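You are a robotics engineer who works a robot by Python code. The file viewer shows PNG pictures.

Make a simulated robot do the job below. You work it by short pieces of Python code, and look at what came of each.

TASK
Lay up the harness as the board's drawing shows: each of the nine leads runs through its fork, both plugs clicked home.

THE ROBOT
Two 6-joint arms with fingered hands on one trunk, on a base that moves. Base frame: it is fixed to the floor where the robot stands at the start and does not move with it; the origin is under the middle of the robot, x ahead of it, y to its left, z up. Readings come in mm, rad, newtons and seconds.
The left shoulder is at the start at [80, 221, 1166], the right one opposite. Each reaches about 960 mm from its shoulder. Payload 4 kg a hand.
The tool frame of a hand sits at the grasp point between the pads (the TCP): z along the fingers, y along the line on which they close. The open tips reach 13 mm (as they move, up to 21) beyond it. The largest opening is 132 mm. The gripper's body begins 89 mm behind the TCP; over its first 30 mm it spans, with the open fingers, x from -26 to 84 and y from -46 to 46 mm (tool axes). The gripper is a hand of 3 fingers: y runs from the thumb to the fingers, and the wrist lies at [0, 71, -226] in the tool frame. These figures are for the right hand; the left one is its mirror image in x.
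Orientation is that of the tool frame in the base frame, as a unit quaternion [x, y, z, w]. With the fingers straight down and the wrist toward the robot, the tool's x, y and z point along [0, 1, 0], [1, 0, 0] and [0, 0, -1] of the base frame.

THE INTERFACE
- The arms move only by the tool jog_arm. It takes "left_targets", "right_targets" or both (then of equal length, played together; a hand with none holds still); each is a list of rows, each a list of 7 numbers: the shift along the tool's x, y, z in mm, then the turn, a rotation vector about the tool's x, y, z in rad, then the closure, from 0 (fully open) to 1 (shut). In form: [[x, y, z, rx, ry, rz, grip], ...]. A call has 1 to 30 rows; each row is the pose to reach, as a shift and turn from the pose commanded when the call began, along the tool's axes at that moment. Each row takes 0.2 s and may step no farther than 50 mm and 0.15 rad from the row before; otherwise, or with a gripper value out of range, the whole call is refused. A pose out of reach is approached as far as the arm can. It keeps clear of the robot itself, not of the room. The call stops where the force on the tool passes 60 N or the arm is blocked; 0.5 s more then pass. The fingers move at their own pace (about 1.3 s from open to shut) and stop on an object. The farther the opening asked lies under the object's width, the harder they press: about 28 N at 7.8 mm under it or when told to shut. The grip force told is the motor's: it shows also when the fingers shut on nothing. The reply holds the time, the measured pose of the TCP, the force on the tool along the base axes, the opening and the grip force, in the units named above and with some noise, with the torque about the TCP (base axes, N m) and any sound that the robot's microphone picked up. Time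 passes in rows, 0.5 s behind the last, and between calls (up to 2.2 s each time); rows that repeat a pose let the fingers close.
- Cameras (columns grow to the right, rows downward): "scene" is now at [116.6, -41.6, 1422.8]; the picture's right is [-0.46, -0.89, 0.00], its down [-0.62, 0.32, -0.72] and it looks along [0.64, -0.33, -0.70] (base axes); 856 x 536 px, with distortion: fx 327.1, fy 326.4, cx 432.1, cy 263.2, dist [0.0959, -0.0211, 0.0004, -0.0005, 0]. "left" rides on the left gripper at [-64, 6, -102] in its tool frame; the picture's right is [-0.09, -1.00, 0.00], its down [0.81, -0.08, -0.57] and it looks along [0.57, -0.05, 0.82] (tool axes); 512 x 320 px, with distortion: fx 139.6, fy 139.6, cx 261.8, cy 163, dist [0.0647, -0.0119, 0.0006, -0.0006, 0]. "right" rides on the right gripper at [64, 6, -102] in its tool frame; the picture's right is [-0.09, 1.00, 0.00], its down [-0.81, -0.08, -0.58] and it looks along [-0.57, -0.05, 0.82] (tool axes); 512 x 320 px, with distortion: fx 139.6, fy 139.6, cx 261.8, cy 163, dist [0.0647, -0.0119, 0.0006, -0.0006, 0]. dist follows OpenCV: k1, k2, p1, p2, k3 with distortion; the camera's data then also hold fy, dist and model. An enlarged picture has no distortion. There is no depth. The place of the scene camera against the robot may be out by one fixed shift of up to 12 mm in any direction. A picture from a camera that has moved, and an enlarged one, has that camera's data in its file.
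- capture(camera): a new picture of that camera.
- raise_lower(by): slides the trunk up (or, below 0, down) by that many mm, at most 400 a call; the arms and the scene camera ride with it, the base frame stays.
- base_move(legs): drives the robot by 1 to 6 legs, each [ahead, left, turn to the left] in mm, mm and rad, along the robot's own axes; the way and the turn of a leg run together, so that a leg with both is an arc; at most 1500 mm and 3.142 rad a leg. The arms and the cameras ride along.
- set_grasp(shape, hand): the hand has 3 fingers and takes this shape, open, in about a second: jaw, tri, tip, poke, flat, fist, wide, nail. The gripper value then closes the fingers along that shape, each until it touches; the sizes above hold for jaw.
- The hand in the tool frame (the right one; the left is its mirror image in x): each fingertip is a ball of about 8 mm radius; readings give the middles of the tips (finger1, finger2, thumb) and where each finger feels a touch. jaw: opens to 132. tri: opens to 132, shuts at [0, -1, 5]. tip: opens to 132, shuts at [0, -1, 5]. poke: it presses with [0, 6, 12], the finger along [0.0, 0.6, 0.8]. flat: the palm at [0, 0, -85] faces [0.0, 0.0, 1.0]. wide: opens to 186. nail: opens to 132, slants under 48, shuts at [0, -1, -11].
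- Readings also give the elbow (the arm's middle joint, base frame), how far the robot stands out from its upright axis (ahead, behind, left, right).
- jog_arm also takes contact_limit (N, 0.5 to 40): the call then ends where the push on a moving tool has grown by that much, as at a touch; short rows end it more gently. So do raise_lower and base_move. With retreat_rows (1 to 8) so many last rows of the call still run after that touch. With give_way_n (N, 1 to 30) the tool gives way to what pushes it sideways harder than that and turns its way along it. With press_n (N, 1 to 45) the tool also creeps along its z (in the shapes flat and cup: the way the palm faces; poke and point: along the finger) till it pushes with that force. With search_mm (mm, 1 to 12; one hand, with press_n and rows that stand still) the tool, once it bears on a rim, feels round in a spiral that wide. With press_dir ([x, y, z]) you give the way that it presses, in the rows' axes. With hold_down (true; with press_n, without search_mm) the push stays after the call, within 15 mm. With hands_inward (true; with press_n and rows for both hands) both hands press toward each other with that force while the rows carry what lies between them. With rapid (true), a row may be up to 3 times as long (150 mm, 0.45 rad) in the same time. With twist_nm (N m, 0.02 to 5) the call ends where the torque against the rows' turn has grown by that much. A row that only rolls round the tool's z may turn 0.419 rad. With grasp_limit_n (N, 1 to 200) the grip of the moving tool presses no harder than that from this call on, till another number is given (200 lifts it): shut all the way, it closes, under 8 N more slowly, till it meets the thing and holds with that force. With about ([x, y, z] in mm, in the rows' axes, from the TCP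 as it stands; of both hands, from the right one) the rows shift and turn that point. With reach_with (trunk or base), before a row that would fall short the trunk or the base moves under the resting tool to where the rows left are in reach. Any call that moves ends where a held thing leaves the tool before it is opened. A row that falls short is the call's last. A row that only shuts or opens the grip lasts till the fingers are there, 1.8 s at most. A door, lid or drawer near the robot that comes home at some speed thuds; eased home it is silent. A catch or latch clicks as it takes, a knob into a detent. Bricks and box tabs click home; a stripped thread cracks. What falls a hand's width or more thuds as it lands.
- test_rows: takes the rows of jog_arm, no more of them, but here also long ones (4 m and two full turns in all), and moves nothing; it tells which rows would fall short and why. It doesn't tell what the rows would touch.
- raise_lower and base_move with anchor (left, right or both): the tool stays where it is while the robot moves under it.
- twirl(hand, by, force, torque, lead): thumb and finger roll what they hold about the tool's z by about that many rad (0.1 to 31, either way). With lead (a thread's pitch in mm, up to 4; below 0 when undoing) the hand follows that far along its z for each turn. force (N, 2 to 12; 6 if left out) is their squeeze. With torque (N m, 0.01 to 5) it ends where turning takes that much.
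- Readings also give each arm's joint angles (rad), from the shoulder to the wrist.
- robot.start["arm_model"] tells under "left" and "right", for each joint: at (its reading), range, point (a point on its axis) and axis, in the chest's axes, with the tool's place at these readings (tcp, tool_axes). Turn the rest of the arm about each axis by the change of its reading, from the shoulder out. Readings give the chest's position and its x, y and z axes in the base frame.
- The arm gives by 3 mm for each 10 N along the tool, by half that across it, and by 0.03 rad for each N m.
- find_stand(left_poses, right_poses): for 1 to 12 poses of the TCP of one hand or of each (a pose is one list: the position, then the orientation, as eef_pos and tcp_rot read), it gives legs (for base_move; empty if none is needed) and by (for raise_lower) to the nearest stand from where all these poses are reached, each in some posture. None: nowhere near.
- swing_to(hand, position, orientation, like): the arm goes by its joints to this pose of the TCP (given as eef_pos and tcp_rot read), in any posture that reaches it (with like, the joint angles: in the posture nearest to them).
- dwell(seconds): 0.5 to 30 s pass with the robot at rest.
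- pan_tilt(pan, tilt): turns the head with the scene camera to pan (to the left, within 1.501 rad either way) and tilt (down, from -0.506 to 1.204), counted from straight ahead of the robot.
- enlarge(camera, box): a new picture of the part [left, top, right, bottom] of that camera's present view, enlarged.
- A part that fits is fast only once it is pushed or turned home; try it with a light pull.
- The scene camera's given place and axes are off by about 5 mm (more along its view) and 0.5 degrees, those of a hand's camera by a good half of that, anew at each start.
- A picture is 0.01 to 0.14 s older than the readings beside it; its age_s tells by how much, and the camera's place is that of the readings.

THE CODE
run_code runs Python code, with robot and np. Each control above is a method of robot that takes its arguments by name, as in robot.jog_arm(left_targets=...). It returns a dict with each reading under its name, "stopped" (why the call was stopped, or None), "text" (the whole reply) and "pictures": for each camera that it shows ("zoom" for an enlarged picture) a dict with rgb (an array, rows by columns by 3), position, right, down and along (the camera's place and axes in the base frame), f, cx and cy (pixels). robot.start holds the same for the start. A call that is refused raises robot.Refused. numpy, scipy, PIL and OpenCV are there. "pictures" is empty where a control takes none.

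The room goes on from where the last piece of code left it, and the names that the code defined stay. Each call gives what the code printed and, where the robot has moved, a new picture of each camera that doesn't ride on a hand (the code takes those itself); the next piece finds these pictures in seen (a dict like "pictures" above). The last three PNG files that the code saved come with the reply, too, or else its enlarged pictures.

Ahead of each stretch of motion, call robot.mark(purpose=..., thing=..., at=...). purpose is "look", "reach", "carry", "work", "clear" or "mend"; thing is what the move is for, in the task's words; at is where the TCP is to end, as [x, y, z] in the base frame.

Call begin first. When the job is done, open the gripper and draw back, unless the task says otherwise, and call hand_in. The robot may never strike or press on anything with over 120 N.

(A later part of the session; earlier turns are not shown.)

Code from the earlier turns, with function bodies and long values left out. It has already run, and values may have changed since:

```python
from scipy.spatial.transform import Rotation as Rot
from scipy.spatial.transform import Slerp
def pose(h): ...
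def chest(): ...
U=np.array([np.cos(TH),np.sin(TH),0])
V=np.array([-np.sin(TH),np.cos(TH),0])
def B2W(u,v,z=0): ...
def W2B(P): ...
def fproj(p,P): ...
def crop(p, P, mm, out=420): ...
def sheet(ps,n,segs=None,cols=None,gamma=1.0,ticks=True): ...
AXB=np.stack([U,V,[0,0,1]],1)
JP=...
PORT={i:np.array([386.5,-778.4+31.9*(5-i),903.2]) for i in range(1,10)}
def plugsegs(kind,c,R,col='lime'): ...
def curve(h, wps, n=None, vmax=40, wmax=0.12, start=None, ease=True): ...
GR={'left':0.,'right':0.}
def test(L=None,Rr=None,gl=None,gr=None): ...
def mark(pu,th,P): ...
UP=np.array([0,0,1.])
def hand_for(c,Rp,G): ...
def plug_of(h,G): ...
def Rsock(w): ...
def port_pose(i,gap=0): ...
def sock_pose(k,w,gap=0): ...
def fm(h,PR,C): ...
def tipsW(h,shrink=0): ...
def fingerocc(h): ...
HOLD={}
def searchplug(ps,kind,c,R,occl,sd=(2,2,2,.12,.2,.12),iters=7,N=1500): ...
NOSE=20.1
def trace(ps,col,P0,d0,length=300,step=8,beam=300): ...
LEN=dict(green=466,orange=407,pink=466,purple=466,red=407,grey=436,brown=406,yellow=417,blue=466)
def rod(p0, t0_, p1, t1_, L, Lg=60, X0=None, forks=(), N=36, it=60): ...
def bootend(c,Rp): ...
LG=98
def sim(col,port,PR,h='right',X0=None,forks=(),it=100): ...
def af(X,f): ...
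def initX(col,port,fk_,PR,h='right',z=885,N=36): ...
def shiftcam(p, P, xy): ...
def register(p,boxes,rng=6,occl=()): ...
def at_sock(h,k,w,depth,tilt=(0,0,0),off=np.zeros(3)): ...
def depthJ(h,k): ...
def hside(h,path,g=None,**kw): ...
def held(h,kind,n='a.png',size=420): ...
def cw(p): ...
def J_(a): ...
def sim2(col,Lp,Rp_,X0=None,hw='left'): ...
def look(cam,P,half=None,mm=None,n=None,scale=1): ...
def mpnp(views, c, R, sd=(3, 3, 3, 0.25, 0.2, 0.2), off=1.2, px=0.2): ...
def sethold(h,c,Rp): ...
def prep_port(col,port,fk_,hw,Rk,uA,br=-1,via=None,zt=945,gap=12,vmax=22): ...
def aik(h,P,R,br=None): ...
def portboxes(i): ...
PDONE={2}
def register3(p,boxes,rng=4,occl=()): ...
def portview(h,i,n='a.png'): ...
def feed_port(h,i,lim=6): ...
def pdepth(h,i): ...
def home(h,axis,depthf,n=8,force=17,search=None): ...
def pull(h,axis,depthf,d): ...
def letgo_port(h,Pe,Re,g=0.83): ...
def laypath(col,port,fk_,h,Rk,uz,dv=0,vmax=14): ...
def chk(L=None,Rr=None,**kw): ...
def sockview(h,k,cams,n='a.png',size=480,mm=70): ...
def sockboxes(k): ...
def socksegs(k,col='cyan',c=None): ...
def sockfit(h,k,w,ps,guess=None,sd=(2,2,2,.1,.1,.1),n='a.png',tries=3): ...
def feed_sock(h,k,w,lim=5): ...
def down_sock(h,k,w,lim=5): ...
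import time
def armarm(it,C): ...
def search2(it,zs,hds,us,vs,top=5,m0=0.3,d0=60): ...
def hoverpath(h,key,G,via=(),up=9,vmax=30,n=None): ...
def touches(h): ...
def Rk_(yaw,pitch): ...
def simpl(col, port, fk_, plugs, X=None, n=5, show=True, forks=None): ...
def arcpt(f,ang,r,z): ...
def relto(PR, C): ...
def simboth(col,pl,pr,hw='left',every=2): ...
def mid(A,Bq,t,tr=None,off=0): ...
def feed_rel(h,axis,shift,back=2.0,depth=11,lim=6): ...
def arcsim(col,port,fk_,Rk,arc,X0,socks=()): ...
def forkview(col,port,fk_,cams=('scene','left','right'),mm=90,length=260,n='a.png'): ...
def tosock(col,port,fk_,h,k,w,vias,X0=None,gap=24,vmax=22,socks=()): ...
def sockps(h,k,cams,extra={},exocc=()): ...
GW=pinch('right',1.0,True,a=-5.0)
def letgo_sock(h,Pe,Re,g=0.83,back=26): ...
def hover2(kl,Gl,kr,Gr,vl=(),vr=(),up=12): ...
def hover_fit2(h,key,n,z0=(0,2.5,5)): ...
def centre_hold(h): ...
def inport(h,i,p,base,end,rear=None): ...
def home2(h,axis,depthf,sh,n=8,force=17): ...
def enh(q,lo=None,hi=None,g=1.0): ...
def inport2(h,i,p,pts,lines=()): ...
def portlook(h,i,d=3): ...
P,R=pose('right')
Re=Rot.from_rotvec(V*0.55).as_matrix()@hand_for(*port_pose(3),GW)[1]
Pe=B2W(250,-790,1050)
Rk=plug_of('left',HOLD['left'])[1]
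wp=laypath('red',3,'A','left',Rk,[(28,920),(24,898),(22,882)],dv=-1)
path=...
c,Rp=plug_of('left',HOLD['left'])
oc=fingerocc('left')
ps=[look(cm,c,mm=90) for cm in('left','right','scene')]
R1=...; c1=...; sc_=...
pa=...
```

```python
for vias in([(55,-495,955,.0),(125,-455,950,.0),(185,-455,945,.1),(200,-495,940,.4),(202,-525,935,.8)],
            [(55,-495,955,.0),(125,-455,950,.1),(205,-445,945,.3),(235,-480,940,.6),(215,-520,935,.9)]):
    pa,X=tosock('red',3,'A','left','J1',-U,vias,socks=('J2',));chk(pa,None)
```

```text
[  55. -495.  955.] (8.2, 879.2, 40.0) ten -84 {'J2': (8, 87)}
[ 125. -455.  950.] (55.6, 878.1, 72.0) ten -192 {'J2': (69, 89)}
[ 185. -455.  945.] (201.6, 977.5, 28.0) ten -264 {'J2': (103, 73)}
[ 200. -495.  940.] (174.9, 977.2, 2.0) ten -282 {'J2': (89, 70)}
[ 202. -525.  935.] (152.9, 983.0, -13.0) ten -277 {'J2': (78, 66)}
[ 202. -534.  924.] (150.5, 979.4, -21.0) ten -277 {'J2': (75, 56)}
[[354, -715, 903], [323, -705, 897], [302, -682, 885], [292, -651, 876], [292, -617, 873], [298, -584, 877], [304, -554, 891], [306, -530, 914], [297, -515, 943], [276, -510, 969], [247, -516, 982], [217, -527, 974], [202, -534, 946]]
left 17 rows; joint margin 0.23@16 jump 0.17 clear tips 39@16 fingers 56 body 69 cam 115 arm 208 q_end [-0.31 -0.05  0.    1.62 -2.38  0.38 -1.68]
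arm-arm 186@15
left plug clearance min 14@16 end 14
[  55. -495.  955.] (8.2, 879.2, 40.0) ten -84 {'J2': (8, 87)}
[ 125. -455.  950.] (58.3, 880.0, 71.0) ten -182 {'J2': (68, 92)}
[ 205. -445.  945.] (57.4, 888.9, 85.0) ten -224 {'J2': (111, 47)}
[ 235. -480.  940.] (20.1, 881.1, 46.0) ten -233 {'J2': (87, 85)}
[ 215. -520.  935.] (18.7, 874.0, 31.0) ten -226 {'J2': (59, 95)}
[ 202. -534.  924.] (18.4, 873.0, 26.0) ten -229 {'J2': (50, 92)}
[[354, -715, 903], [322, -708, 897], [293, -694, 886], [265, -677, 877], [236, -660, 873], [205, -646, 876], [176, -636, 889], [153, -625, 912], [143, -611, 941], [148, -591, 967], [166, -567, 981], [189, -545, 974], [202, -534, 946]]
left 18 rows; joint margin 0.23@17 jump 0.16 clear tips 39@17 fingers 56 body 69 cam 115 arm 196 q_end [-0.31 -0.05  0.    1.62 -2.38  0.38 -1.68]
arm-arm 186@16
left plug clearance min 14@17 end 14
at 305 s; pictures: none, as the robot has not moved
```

```python
def tosock(col,port,fk_,h,k,w,vias,X0=None,gap=24,vmax=22,socks=(),forks=None):
    c0,R0=plug_of(h,HOLD[h]);c1,R1=sock_pose(k,w,gap);pts=[(W2B(c0),R0)]
    sl=Slerp([0,1],Rot.from_matrix([R0,R1]))
    pts+=[(np.array(v[:3],float),sl(v[3]).as_matrix()) for v in vias]+[(W2B(c1),R1)]
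    X=X0 if X0 is not None else initX(col,port,fk_,pose(h),h,z=878)
    X=sim(col,port,pose(h),h,X,(fk_,),it=200)
    for a,b in zip(pts,pts[1:]):
        X=simpl(col,port,fk_,[a,b],X,n=int(np.linalg.norm(a[0]-b[0])/4.5)+2,show=False,forks=forks);ten=(np.linalg.norm(np.diff(X,axis=0),axis=1).mean()-(LEN[col]+2)/36)*3000
        near={s:X[np.argmin(np.linalg.norm(X[:,:2]-JP[s][:2],axis=1))]-JP[s] for s in socks}
        print(b[0].round(),af(X,fk_),'ten',round(ten),{s:(round(np.hypot(*d[:2])),round(d[2])) for s,d in near.items()})
    print(X[::3].round().astype(int).tolist())
    return curve(h,[hand_for(B2W(*c),R_,HOLD[h]) for c,R_ in pts[1:]],vmax=vmax),X
t0=time.time()
for vias in([(55,-495,955,.0),(125,-455,950,.0),(185,-455,945,.1),(200,-495,940,.4),(202,-525,935,.8)],
            [(55,-495,955,.0),(115,-465,950,.0),(160,-485,945,.2),(190,-520,937,.6)]):
    pa,X=tosock('red',3,'A','left','J1',-U,vias,socks=('J2',));print(time.time()-t0)
```

```text
[  55. -495.  955.] (8.2, 879.2, 40.0) ten -84 {'J2': (8, 87)}
[ 125. -455.  950.] (7.4, 878.2, 48.0) ten -106 {'J2': (57, 78)}
[ 185. -455.  945.] (5.5, 873.9, 53.0) ten -194 {'J2': (98, 55)}
[ 200. -495.  940.] (-8.8, 874.8, 33.0) ten -231 {'J2': (83, 101)}
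[ 202. -525.  935.] (-9.4, 874.9, 23.0) ten -205 {'J2': (65, 103)}
[ 202. -534.  924.] (-9.5, 873.0, 20.0) ten -194 {'J2': (57, 92)}
[[354, -715, 903], [321, -711, 896], [290, -704, 885], [259, -695, 876], [227, -683, 873], [196, -671, 879], [170, -658, 896], [153, -642, 920], [147, -622, 947], [154, -599, 970], [170, -572, 981], [190, -547, 973], [202, -534, 946]]
0.9253320693969727
[  55. -495.  955.] (8.2, 879.2, 40.0) ten -84 {'J2': (8, 87)}
[ 115. -465.  950.] (7.2, 873.4, 47.0) ten -137 {'J2': (48, 87)}
[ 160. -485.  945.] (-8.6, 873.9, 36.0) ten -264 {'J2': (63, 73)}
[ 190. -520.  937.] (-9.3, 874.0, 23.0) ten -225 {'J2': (67, 104)}
[ 202. -534.  924.] (-9.5, 873.0, 20.0) ten -194 {'J2': (57, 92)}
[[354, -715, 903], [321, -711, 896], [290, -704, 885], [259, -695, 876], [227, -683, 873], [196, -671, 879], [170, -658, 896], [153, -642, 920], [147, -622, 947], [154, -599, 970], [170, -572, 981], [190, -547, 973], [202, -534, 946]]
1.8607571125030518
at 305 s; pictures: none, as the robot has not moved
```

```python
cJ,RJ=sock_pose('J1',-U)
pts=np.array([PORT[3]-[32,0,0],[320,-722,895],[275,-725,880],[240,-700,875],[225,-665,874],[228,-620,880],[245,-585,905],[245,-560,950],[220,-540,968],[202,-534,932]]);d=np.r_[0,np.cumsum(np.linalg.norm(np.diff(pts,axis=0),axis=1))]
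X=np.stack([np.interp(np.linspace(0,d[-1],37),d,pts[:,k]) for k in range(3)],1);print(d[-1])
for k in range(4):
    X=rod(PORT[3]-[32,0,0],np.array([-1.,0,0]),*bootend(cJ,RJ),LEN['red']+2,LG,X0=X,forks=('A',),it=300);print(af(X,'A'),X[::4].round().astype(int).tolist())
ps=[look(cm,B2W(150,-700,900),mm=520) for cm in('scene','right')]
pb=trace(ps,'blue',B2W(*PORT[2])-U*32,-U,450);print([W2B(x).round().astype(int).tolist() for x in pb[::4]])
sheet([crop(p,B2W(170,-660,890),330,600) for p in ps],'a.png',[(a,b,'yellow') for a,b in zip(pb[::2],pb[1::2])],ticks=False)
```

```text
385.7946369571268
(-9.6, 872.9, 19.0) [[354, -715, 903], [311, -709, 894], [269, -698, 880], [227, -683, 873], [185, -668, 880], [153, -647, 903], [142, -619, 935], [155, -584, 959], [183, -551, 957], [202, -534, 922]]
(-9.6, 872.9, 19.0) [[354, -715, 903], [311, -709, 894], [269, -698, 880], [227, -683, 873], [185, -668, 880], [153, -647, 903], [142, -619, 935], [155, -584, 959], [183, -551, 957], [202, -534, 922]]
(-9.6, 872.9, 19.0) [[354, -715, 903], [311, -709, 894], [269, -698, 880], [227, -683, 873], [185, -668, 880], [153, -647, 903], [142, -619, 935], [155, -584, 959], [183, -551, 957], [202, -534, 922]]
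(-9.6, 872.9, 19.0) [[354, -715, 903], [311, -709, 894], [269, -698, 880], [227, -683, 873], [185, -668, 880], [153, -647, 903], [142, -619, 935], [155, -584, 959], [183, -551, 957], [202, -534, 922]]
[[354, -683, 903], [324, -684, 897], [301, -702, 886], [283, -727, 876], [268, -755, 873], [246, -778, 874], [217, -786, 885], [189, -781, 898], [164, -771, 916], [143, -760, 938], [124, -751, 961], [107, -742, 987], [90, -736, 1013], [74, -731, 1040], [56, -726, 1067]]
at 305 s; pictures: a.png
```

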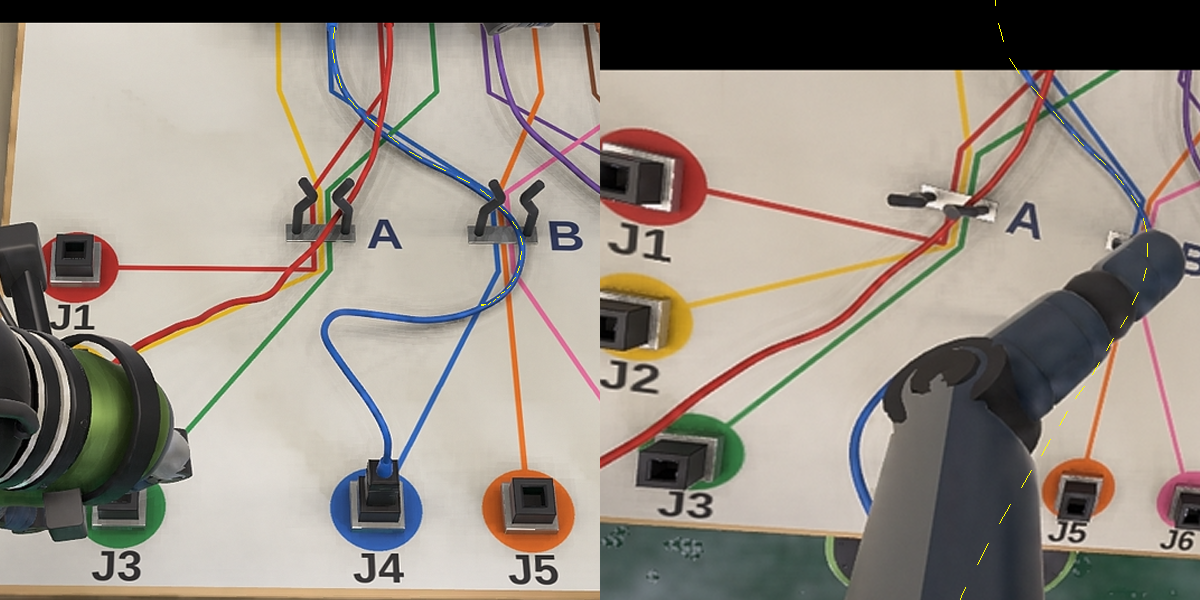

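```python
pa,X=tosock('red',3,'A','left','J1',-U,[(90,-535,955,.3),(165,-530,942,.8)],socks=('J2',))
if chk(pa,None):
    mark('carry','red lead black plug to J1',pa[-1][0])
    r=hside('left',pa)
    ps=sockps('left','J1',('right','left'))
    c2,R2=sockfit('left','J1',-U,ps,sd=(2.5,2.5,2.5,.1,.15,.1));touches('left')
```

```text
[  90. -535.  955.] (-7.4, 873.0, 47.0) ten -314 {'J2': (12, 104)}
[ 165. -530.  942.] (-9.5, 874.6, 18.0) ten -211 {'J2': (41, 93)}
[ 202. -534.  924.] (-9.5, 873.0, 20.0) ten -194 {'J2': (57, 92)}
[[354, -715, 903], [321, -711, 896], [290, -704, 885], [259, -695, 876], [227, -683, 873], [196, -671, 879], [170, -658, 896], [153, -642, 920], [147, -622, 947], [154, -599, 970], [170, -572, 981], [190, -547, 973], [202, -534, 946]]
left 9 rows; joint margin 0.23@8 jump 0.19 clear tips 39@8 fingers 56 body 69 cam 115 arm 1002 q_end [-0.31 -0.05  0.    1.62 -2.38  0.38 -1.68]
arm-arm 187@8
left plug clearance min 14@8 end 14
t 307.7 stopped  ['left_touch: [[-10.0, 7.6, 3.8], [8.8, -0.4, 9.6], [-2.4, -4.7, 4.5]]']
  left [ 187.9 -536.9  926.9] F(uvz) [-0.2  0.7 -0.6] w 6.4 g 15.6 miss [-0.9  1.6  0.9] 0.003
register right [-0.7  0.4 -0. ] score 0.63 244
register left [ 1.4 -0.5  0.7] score 0.47 81
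nose off [-3.8 -0.1 16.9] tilt [0.013, -0.057, 0.011] score 0.96 err 0.11
tips [[-2.5, -14.7, 4.7], [11.1, 7.4, 14.9], [-1.7, 12.6, 5.3]]
left contacts on plug [[-3.1, -8.6, 5.8], [12.2, 6.1, 7.2], [-0.6, 5.6, 4.9]]
at 308 s; pictures: scene, a.png
```

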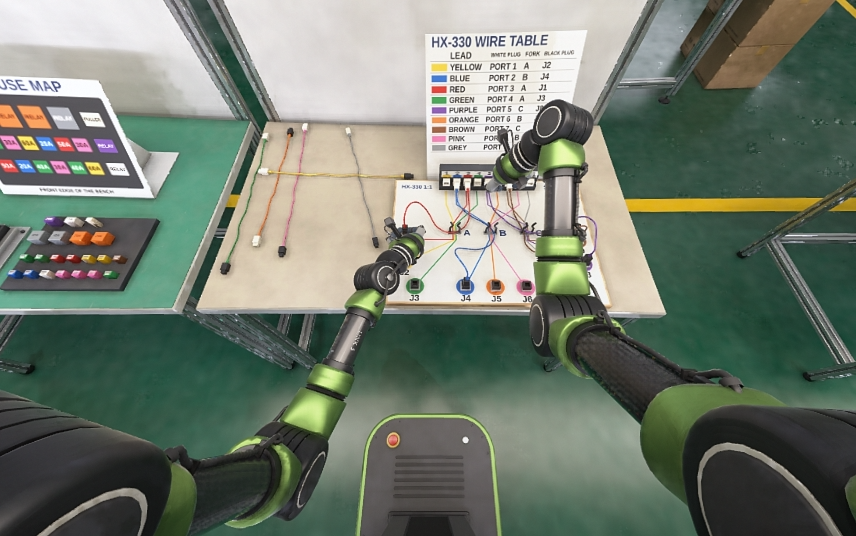

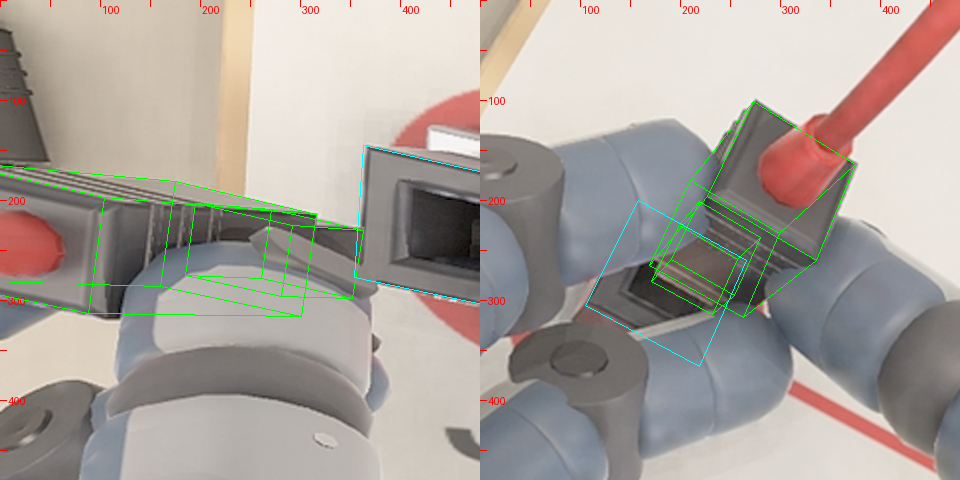

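```python
tl=(0,-0.17,0)
path=curve('left',[at_sock('left','J1',-U,-9,tl),at_sock('left','J1',-U,-3.5,tl)],vmax=6,wmax=0.05)
chk(path,None)
mark('work','red lead black plug into J1',at_sock('left','J1',-U,9)[0])
r=hside('left',path)
ps=sockps('left','J1',('right','left'))
c2,R2=sockfit('left','J1',-U,ps,sd=(1.5,1.5,1.5,.08,.06,.06));touches('left')
c,Rp=plug_of('left',HOLD['left']);sheet([enh(crop(ps[0],c*0.4+B2W(*JP['J1'])*0.6,50,700),g=0.7)],'b.png')
```

```text
left 4 rows; joint margin 0.27@0 jump 0.10 clear tips 15@3 fingers 49 body 67 cam 111 arm 1008 q_end [-0.3   0.    0.    1.6  -2.56  0.48 -1.45]
arm-arm 180@2
left plug clearance min 2@3 end 2
t 309.1 stopped  ['left_touch: [[-9.0, 7.7, 4.0], [7.7, -0.6, 10.1], [-2.6, -4.9, 4.3]]']
  left [ 194.2 -538.   915.2] F(uvz) [ 0.1  0.7 -0.5] w 6.4 g 15.4 miss [ 0.  -0.8  0.7] 0.005
register right [-0.8  0.3  0. ] score 0.61 168
register left [-3.2 -0.3 -0.9] score 0.49 60
nose off [ 0.5 -3.5  1. ] tilt [-0.037, -0.143, 0.124] score 0.86 err 0.12
tips [[-7.7, -14.2, 4.5], [8.2, 5.8, 15.8], [-3.6, 12.9, 6.0]]
left contacts on plug [[-6.6, -7.9, 6.1], [8.7, 4.3, 7.0], [-3.6, 5.9, 5.4]]
at 309 s; pictures: scene, a.png, b.png
```

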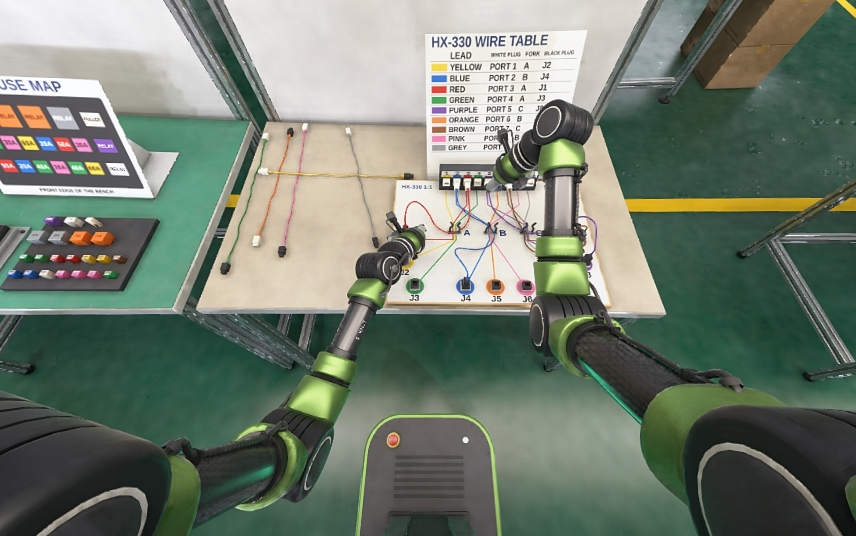

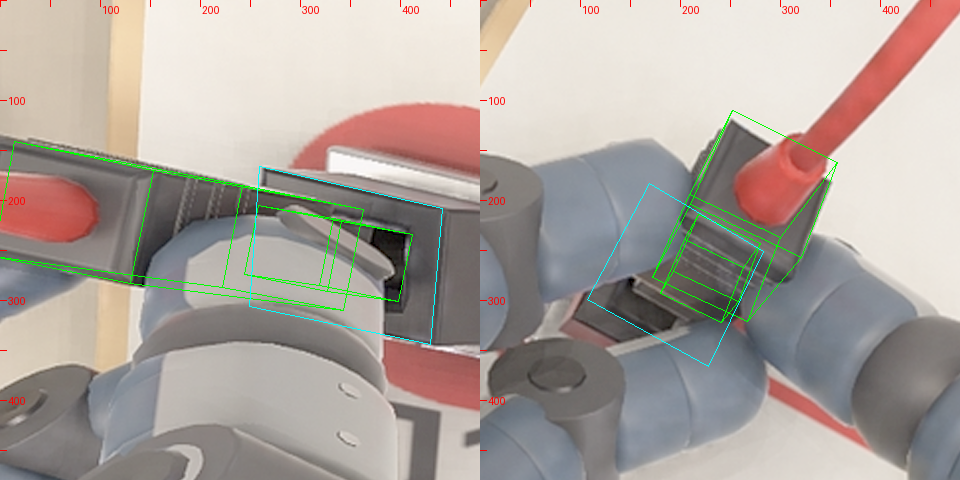

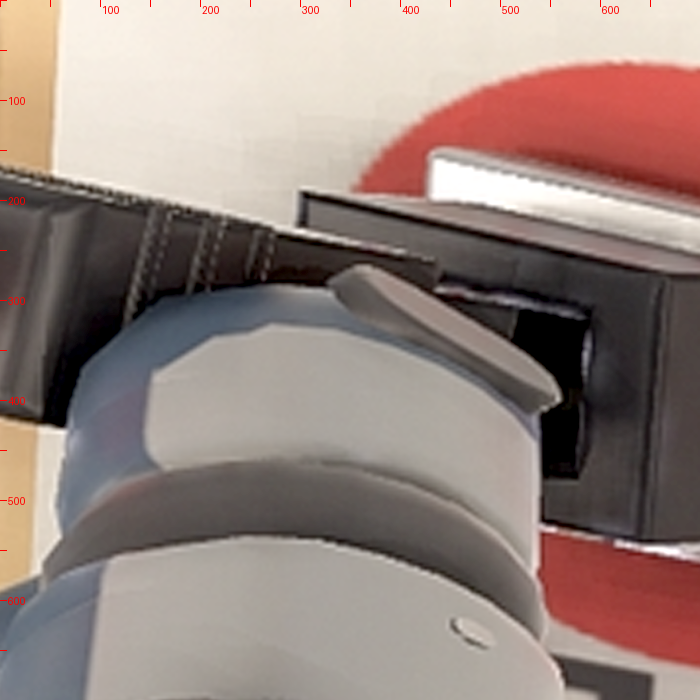

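```python
cm_=B2W(*JP['J1'])+UP*14
zl=look('left',cm_,mm=110);pL=crop(zl,cm_,56,800);pR=crop(ps[0],cm_+UP*3,60,800)
sheet([enh(pL,g=0.6)],'a.png',socksegs('J1'));sheet([enh(pR,g=0.6)],'b.png',socksegs('J1'))
```

```text
at 309 s; pictures: a.png, b.png
```

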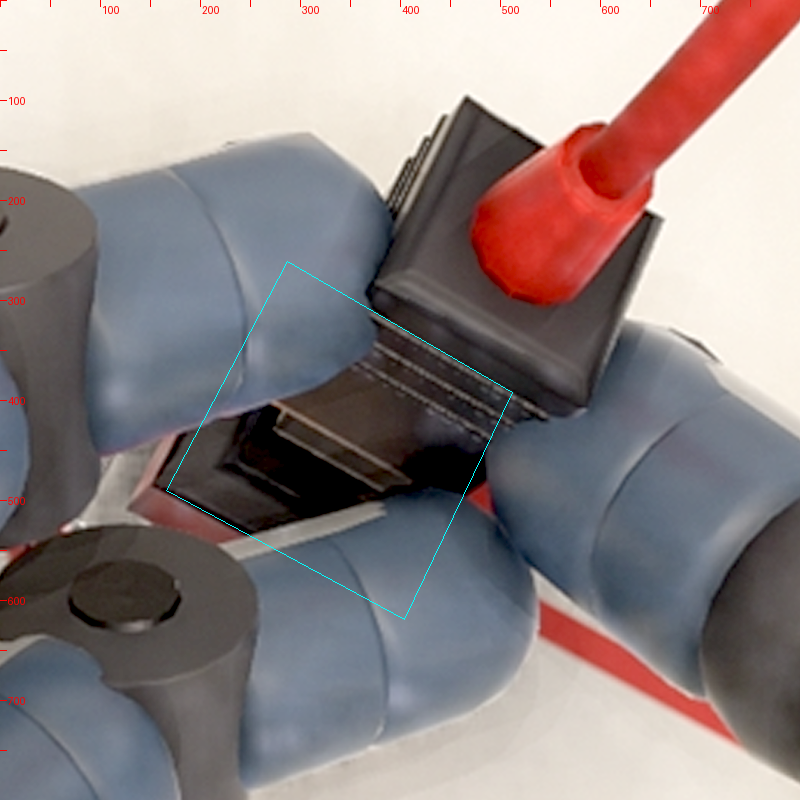

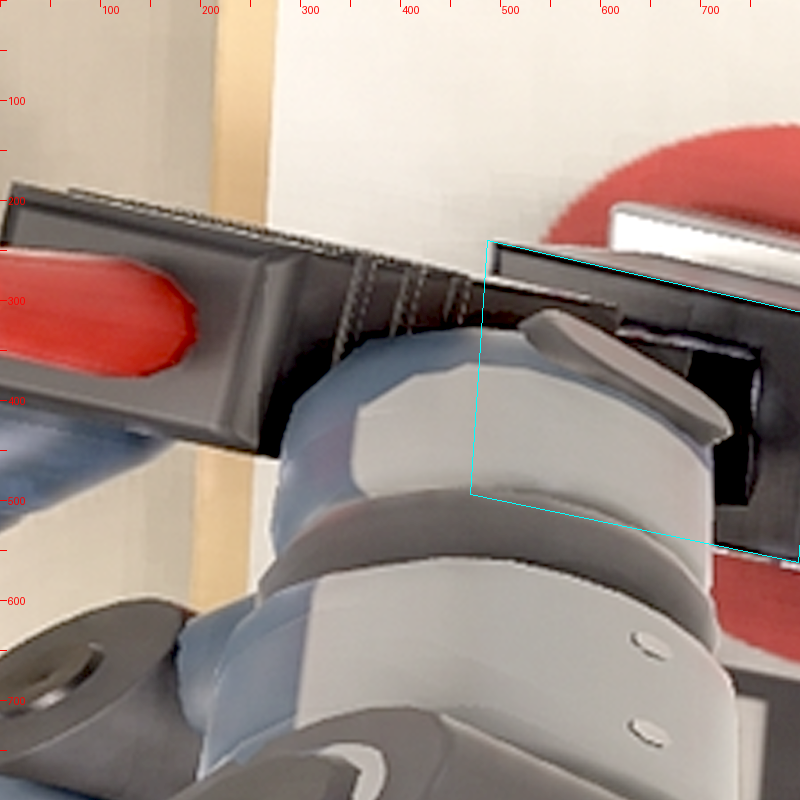

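```python
try: print(BOX)
except: pass
Pc=B2W(*JP['J1'])+V*10.3-U*10.3;print(fproj(pL,Pc))
pL2,d=shiftcam(pL,Pc[None],np.array([[159.,487.]]));print(AXB.T@d)
c,Rp=plug_of('left',HOLD['left'])
vL=(pL2,[((-10,-7.25,-7.25),(467,97)),((-10,7.25,-7.25),(662,220)),((-10,7.25,7.25),(585,410)),((-10,-7.25,7.25),(369,293)),((11,-7.25,7.25),(272,404)),((20.1,-5,5),(277,437))],[((11,-7,7.25),(11,7,7.25),[(405,485)]),((20.1,-5,5),(20.1,5,5),[(385,497)])])
vR=(pR,[((-10,-7.25,-7.25),(13,183)),((-10,7.25,7.25),(258,455)),((11,7.25,-7.25),(619,306)),((20.1,5,-5),(691,353))],[((-10,7.25,-7.25),(11,7.25,-7.25),[(480,279)])])
c1,R1=mpnp([vR,vL],c,Rp,sd=(4,4,4,.2,.2,.2),off=0.6,px=0.25)
print('nose off',(W2B(c1+R1[:,0]*NOSE)-JP['J1']).round(1),'tilt',Rot.from_matrix(Rsock(-U).T@R1).as_rotvec().round(3))
sheet([enh(pL2,g=.6),enh(pR,g=.6)],'a.png',plugsegs('k',c1,R1)+socksegs('J1'))
sethold('left',c1,R1);touches('left')
```

```text
[[166.78 490.14]]
[ 0.04 -0.6   0.15]
pnp d [-2.5 -0.7 -0.2] [0.016, 0.002, -0.139] off [ 0.3 -0.2] sd [0.39 0.44 0.13 0.01 0.01 0.01] res [-0.1  0.3 -0.2 -0.2  0.   0.1  0.4 -0.3 -0.2 -0.1  0.5 -0.2  0.2  0.  -0.1  0.7 -0.3 -0.1  0.1 -0.3 -0.1  0.3 -0. ]
nose off [0.9 0.2 3.2] tilt [-0.01 -0.14 -0.01]
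tips [[-3.3, -14.0, 4.9], [9.6, 8.2, 15.8], [-3.0, 13.4, 6.0]]
left contacts on plug [[-3.1, -7.6, 6.4], [10.4, 6.6, 7.1], [-2.1, 6.5, 5.4]]
at 309 s; pictures: a.png
```

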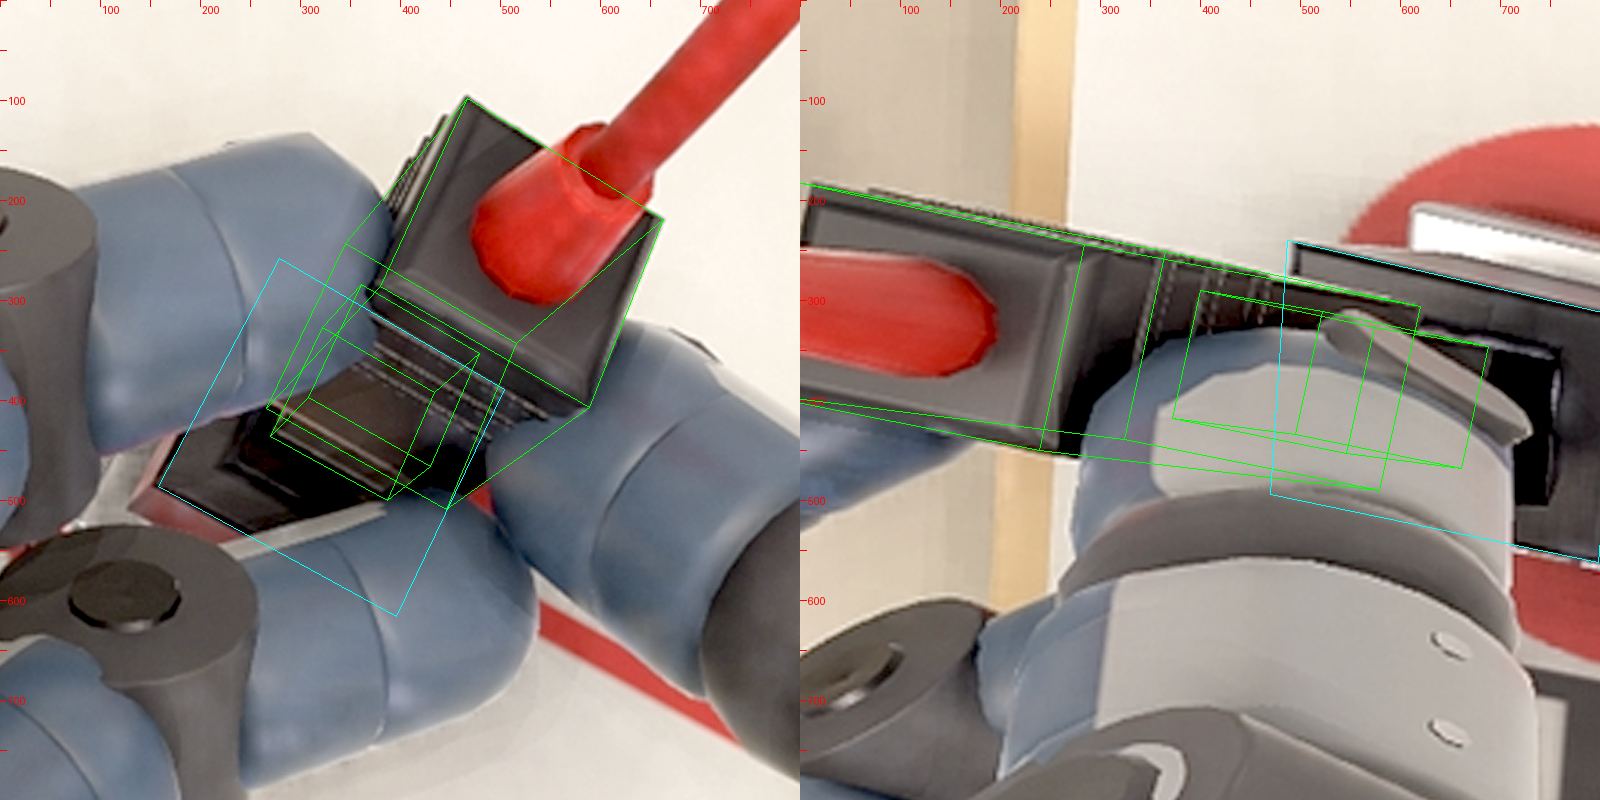

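```python
tl=(0,-0.14,0)
path=[at_sock('left','J1',-U,-2.5,tl)]*2+[at_sock('left','J1',-U,d,tl) for d in np.arange(-1.5,9,1.0)]
r=hside('left',path,contact_limit=5);print(depthJ('left','J1'));touches('left')
def twoview(h,k,cams,mm=58,size=700,reg=None):
    cm_=B2W(*JP[k])+UP*12;c,Rp=plug_of(h,HOLD[h]);oc=fingerocc(h)+[(c,10),(c+Rp[:,0]*15,6.5)];out=[]
    for cam in cams:
        z=look(cam,cm_,mm=150 if cam!=h else 110)
        if cam!=h: z=register(z,sockboxes(k),rng=4,occl=oc)
        out.append(crop(z,cm_,mm,size))
    sheet([enh(p,g=.6) for p in out],'a.png',socksegs(k));sheet([enh(p,g=.6) for p in out],'b.png',plugsegs('k',c,Rp));return out
pv=twoview('left','J1',('left','right'))
```

```text
t 312.0 stopped stopped in row 12 (left hand): the force on the tool changed by as much as  ['left_touch: [[-8.9, 8.2, 3.6], [7.0, 0.2, 10.0], [-1.7, -5.2, 2.7]]']
  left [ 193.8 -538.2  908.1] F(uvz) [ 0.4  0.3 -0.2] w 6.7 g 22.1 miss [ 0.6 -0.3  4.5] 0.008
[-0.5  0.2  4. ]
left contacts on plug [[-3.1, -8.0, 6.9], [10.0, 5.6, 7.1], [-2.4, 7.2, 7.1]]
register right [-0.6  0.6 -0.1] score 0.63 110
at 312 s; pictures: scene, a.png, b.png
```

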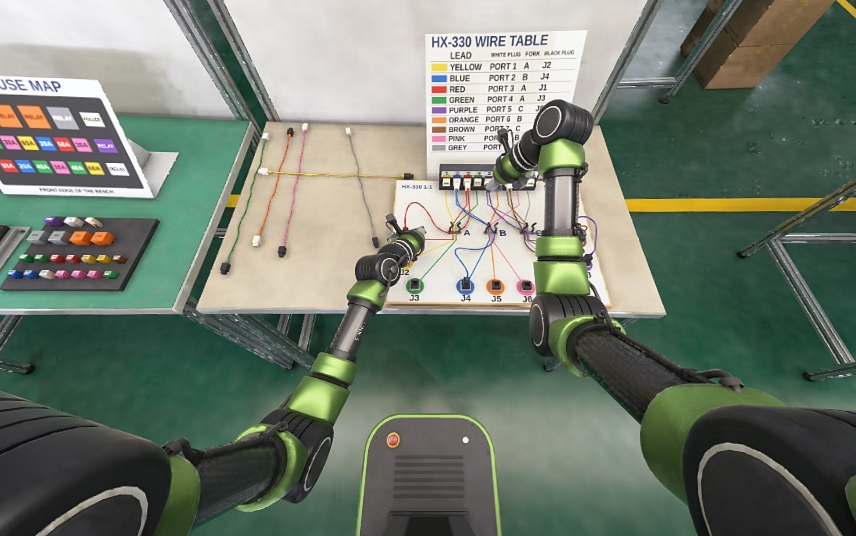

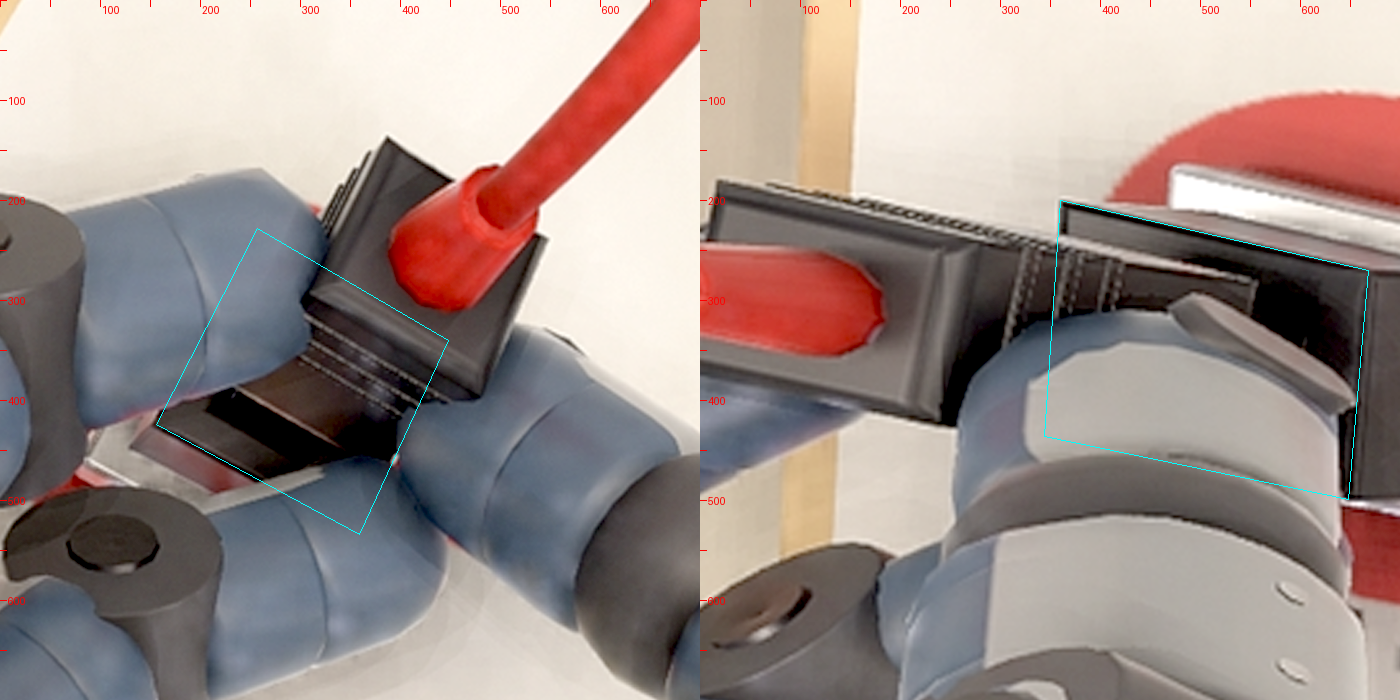

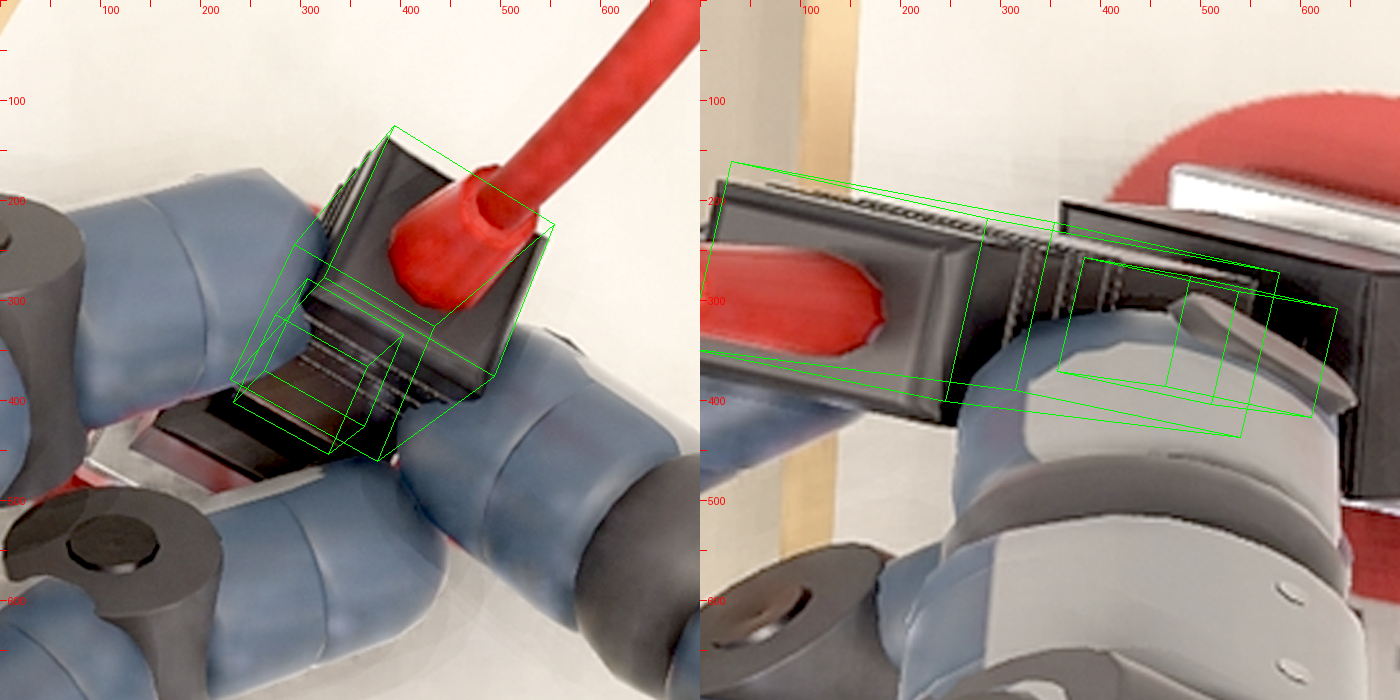

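```python
P,R=pose('left');t=tipsW('left');M=(t[0][0]+t[2][0])/2
def pivot(h,ang,axis,shift,n,M):
    P,R=pose(h);out=[]
    for s in np.linspace(0,1,n+1)[1:]:
        Q=Rot.from_rotvec(axis*ang*s).as_matrix();out.append((M+shift*s+Q@(P-M),Q@R))
    return out
ax=t[0][0]-t[2][0];ax/=np.linalg.norm(ax);print(AXB.T@ax)
path=pivot('left',0.4,V,-U*1.0,6,M);path+=[path[-1]]
chk(path,None)
r=hside('left',path,press_n=3,press_dir=(R.T@(-UP)).tolist());print(r['left_fingertips'])
cJ,RJ=sock_pose('J1',-U,6.0);sethold('left',cJ,RJ);touches('left')
pv=twoview('left','J1',('left','right'))
```

```text
[0.06 1.   0.02]
left 7 rows; joint margin 0.18@5 jump 0.08 clear tips 3@0 fingers 45 body 58 cam 109 arm 182 q_end [-0.25  0.18  0.    1.56 -2.69  0.96 -1.13]
arm-arm 165@5
left plug clearance min -6@1 end -5
t 313.7 stopped  ['left_touch: [[-8.5, 8.1, 3.8], -, [-1.8, -5.5, 2.7]]']
  left [ 193.1 -537.8  910.4] F(uvz) [2.9 1.8 3.8] w 6.7 g 21.8 miss [ 0.3  0.4 -0.2] 0.018
[[-12.1, 11.5, 5.4], [11.7, -1.9, 1.2], [-0.1, -9.9, 2.7]]
tips [[-2.6, -12.6, 1.7], [1.7, 10.2, 16.8], [-2.6, 12.1, 3.2]]
left contacts on plug [[-3.0, -7.8, 3.8], [-2.8, 7.4, 3.8]]
register right [-0.7  0.6 -0.1] score 0.57 138
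at 314 s; pictures: scene, a.png, b.png
```

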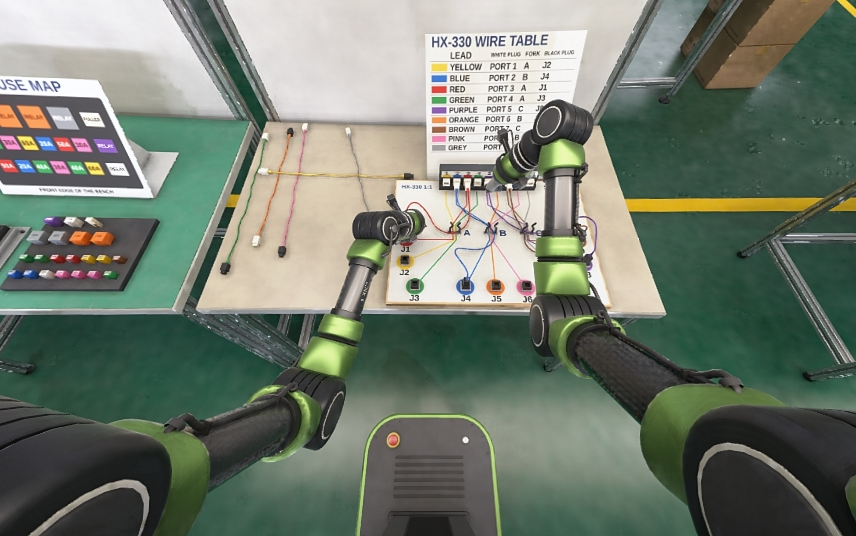

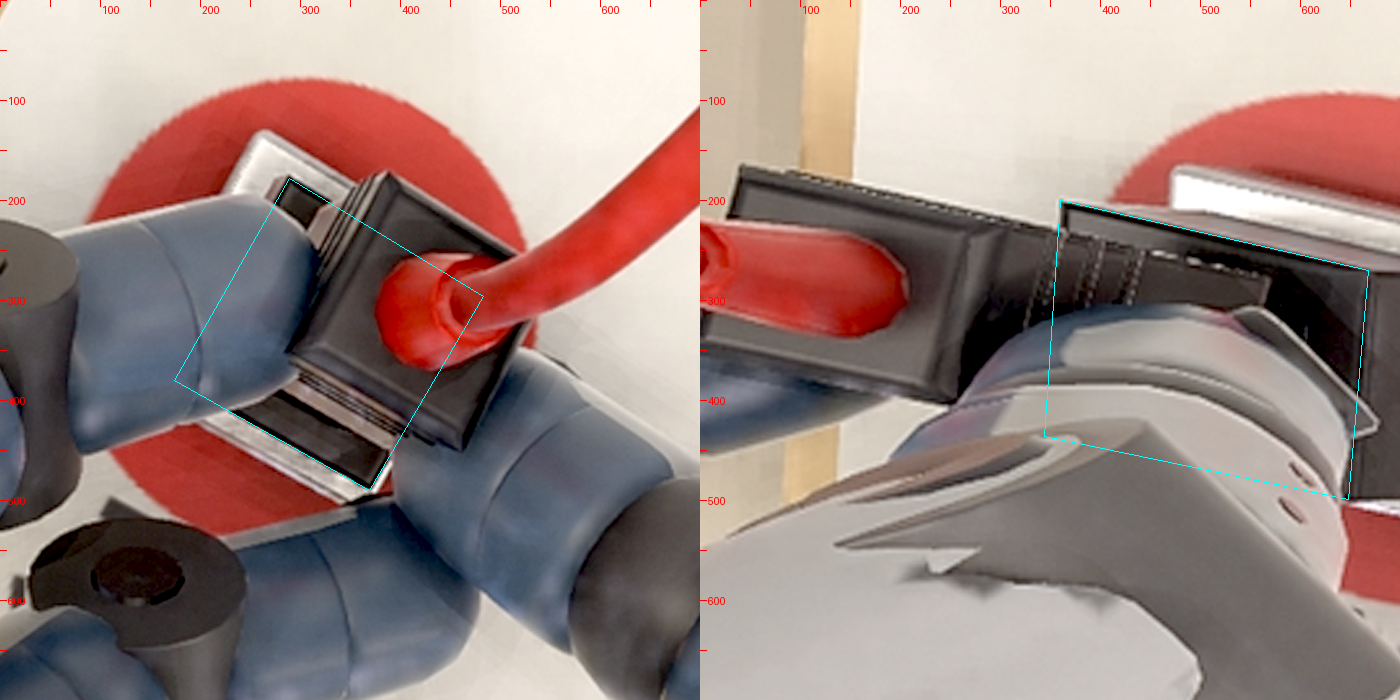

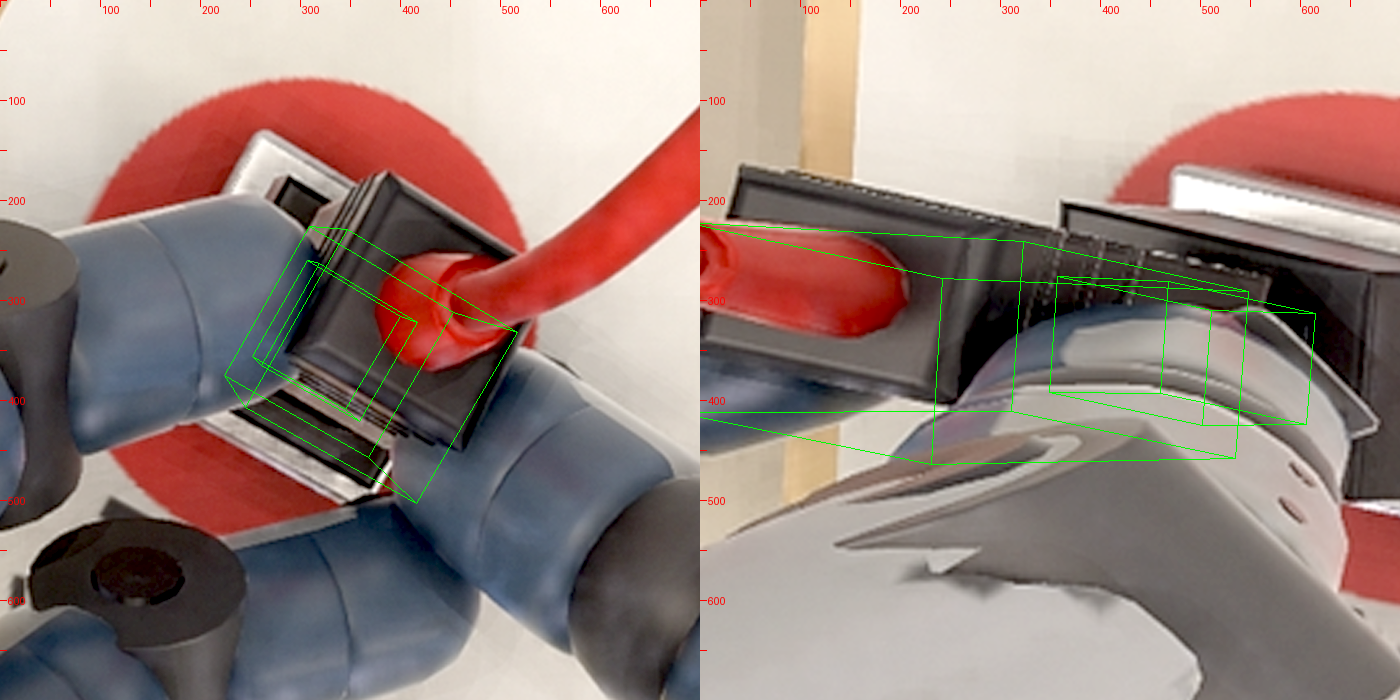

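```python
P,R=pose('left');N_=B2W(*JP['J1'])-UP*2
Rt=Rot.from_rotvec(V*0.16).as_matrix()@Rsock(-U);sethold('left',N_-UP*1.3-Rt[:,0]*NOSE,Rt)
path=pivot('left',-0.16,V,U*1.8+V*1.8,3,N_);path+=[path[-1]]*7
r=hside('left',path,press_n=17,press_dir=(R.T@(-UP)).tolist());print(depthJ('left','J1'))
if 'snap' in r['text']:
    f=np.array(r['left_contact_force'])[2];ok=pull('left',-UP,lambda:depthJ('left','J1'),(f+4)/1.6)
sethold('left',*sock_pose('J1',-U))
pv=twoview('left','J1',('left','right'))
```

```text
tips [[-2.2, -12.6, 5.3], [4.4, 10.2, 19.5], [-2.0, 12.1, 6.8]]
t 315.9 stopped  ['left_mean force: [-1.27, -0.92, 12.5]', 'left_touch: [[-8.9, 7.7, 3.9], -, [-1.7, -4.8, 3.7]]', 'heard: snap']
  left [ 191.2 -537.5  900.8] F(uvz) [-2.3 -0.2 14.9] w 6.8 g 21.6 miss [-0.2 -1.6 -7.9] 0.004
[-1.8 -0.2 11.2]
t 317.0 stopped  ['left_mean force: [-0.9, -3.23, -1.96]', 'left_touch: [[-9.8, 8.4, 4.3], -, [-0.9, -5.1, 3.1]]']
  left [ 191.3 -536.2  904. ] F(uvz) [-0.3 -3.2 -1.7] w 6.6 g 22.1 miss [ 0.1  1.3 -8.6] 0.017
pull 2.0 N depth [-1.5 -1.5  8.2]
tips [[-3.1, -14.5, 3.1], [3.1, 8.6, 17.8], [-3.8, 11.3, 4.4]]
register right [-0.2  1.4 -0.3] score 0.57 122
at 317 s; pictures: scene, a.png, b.png
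```

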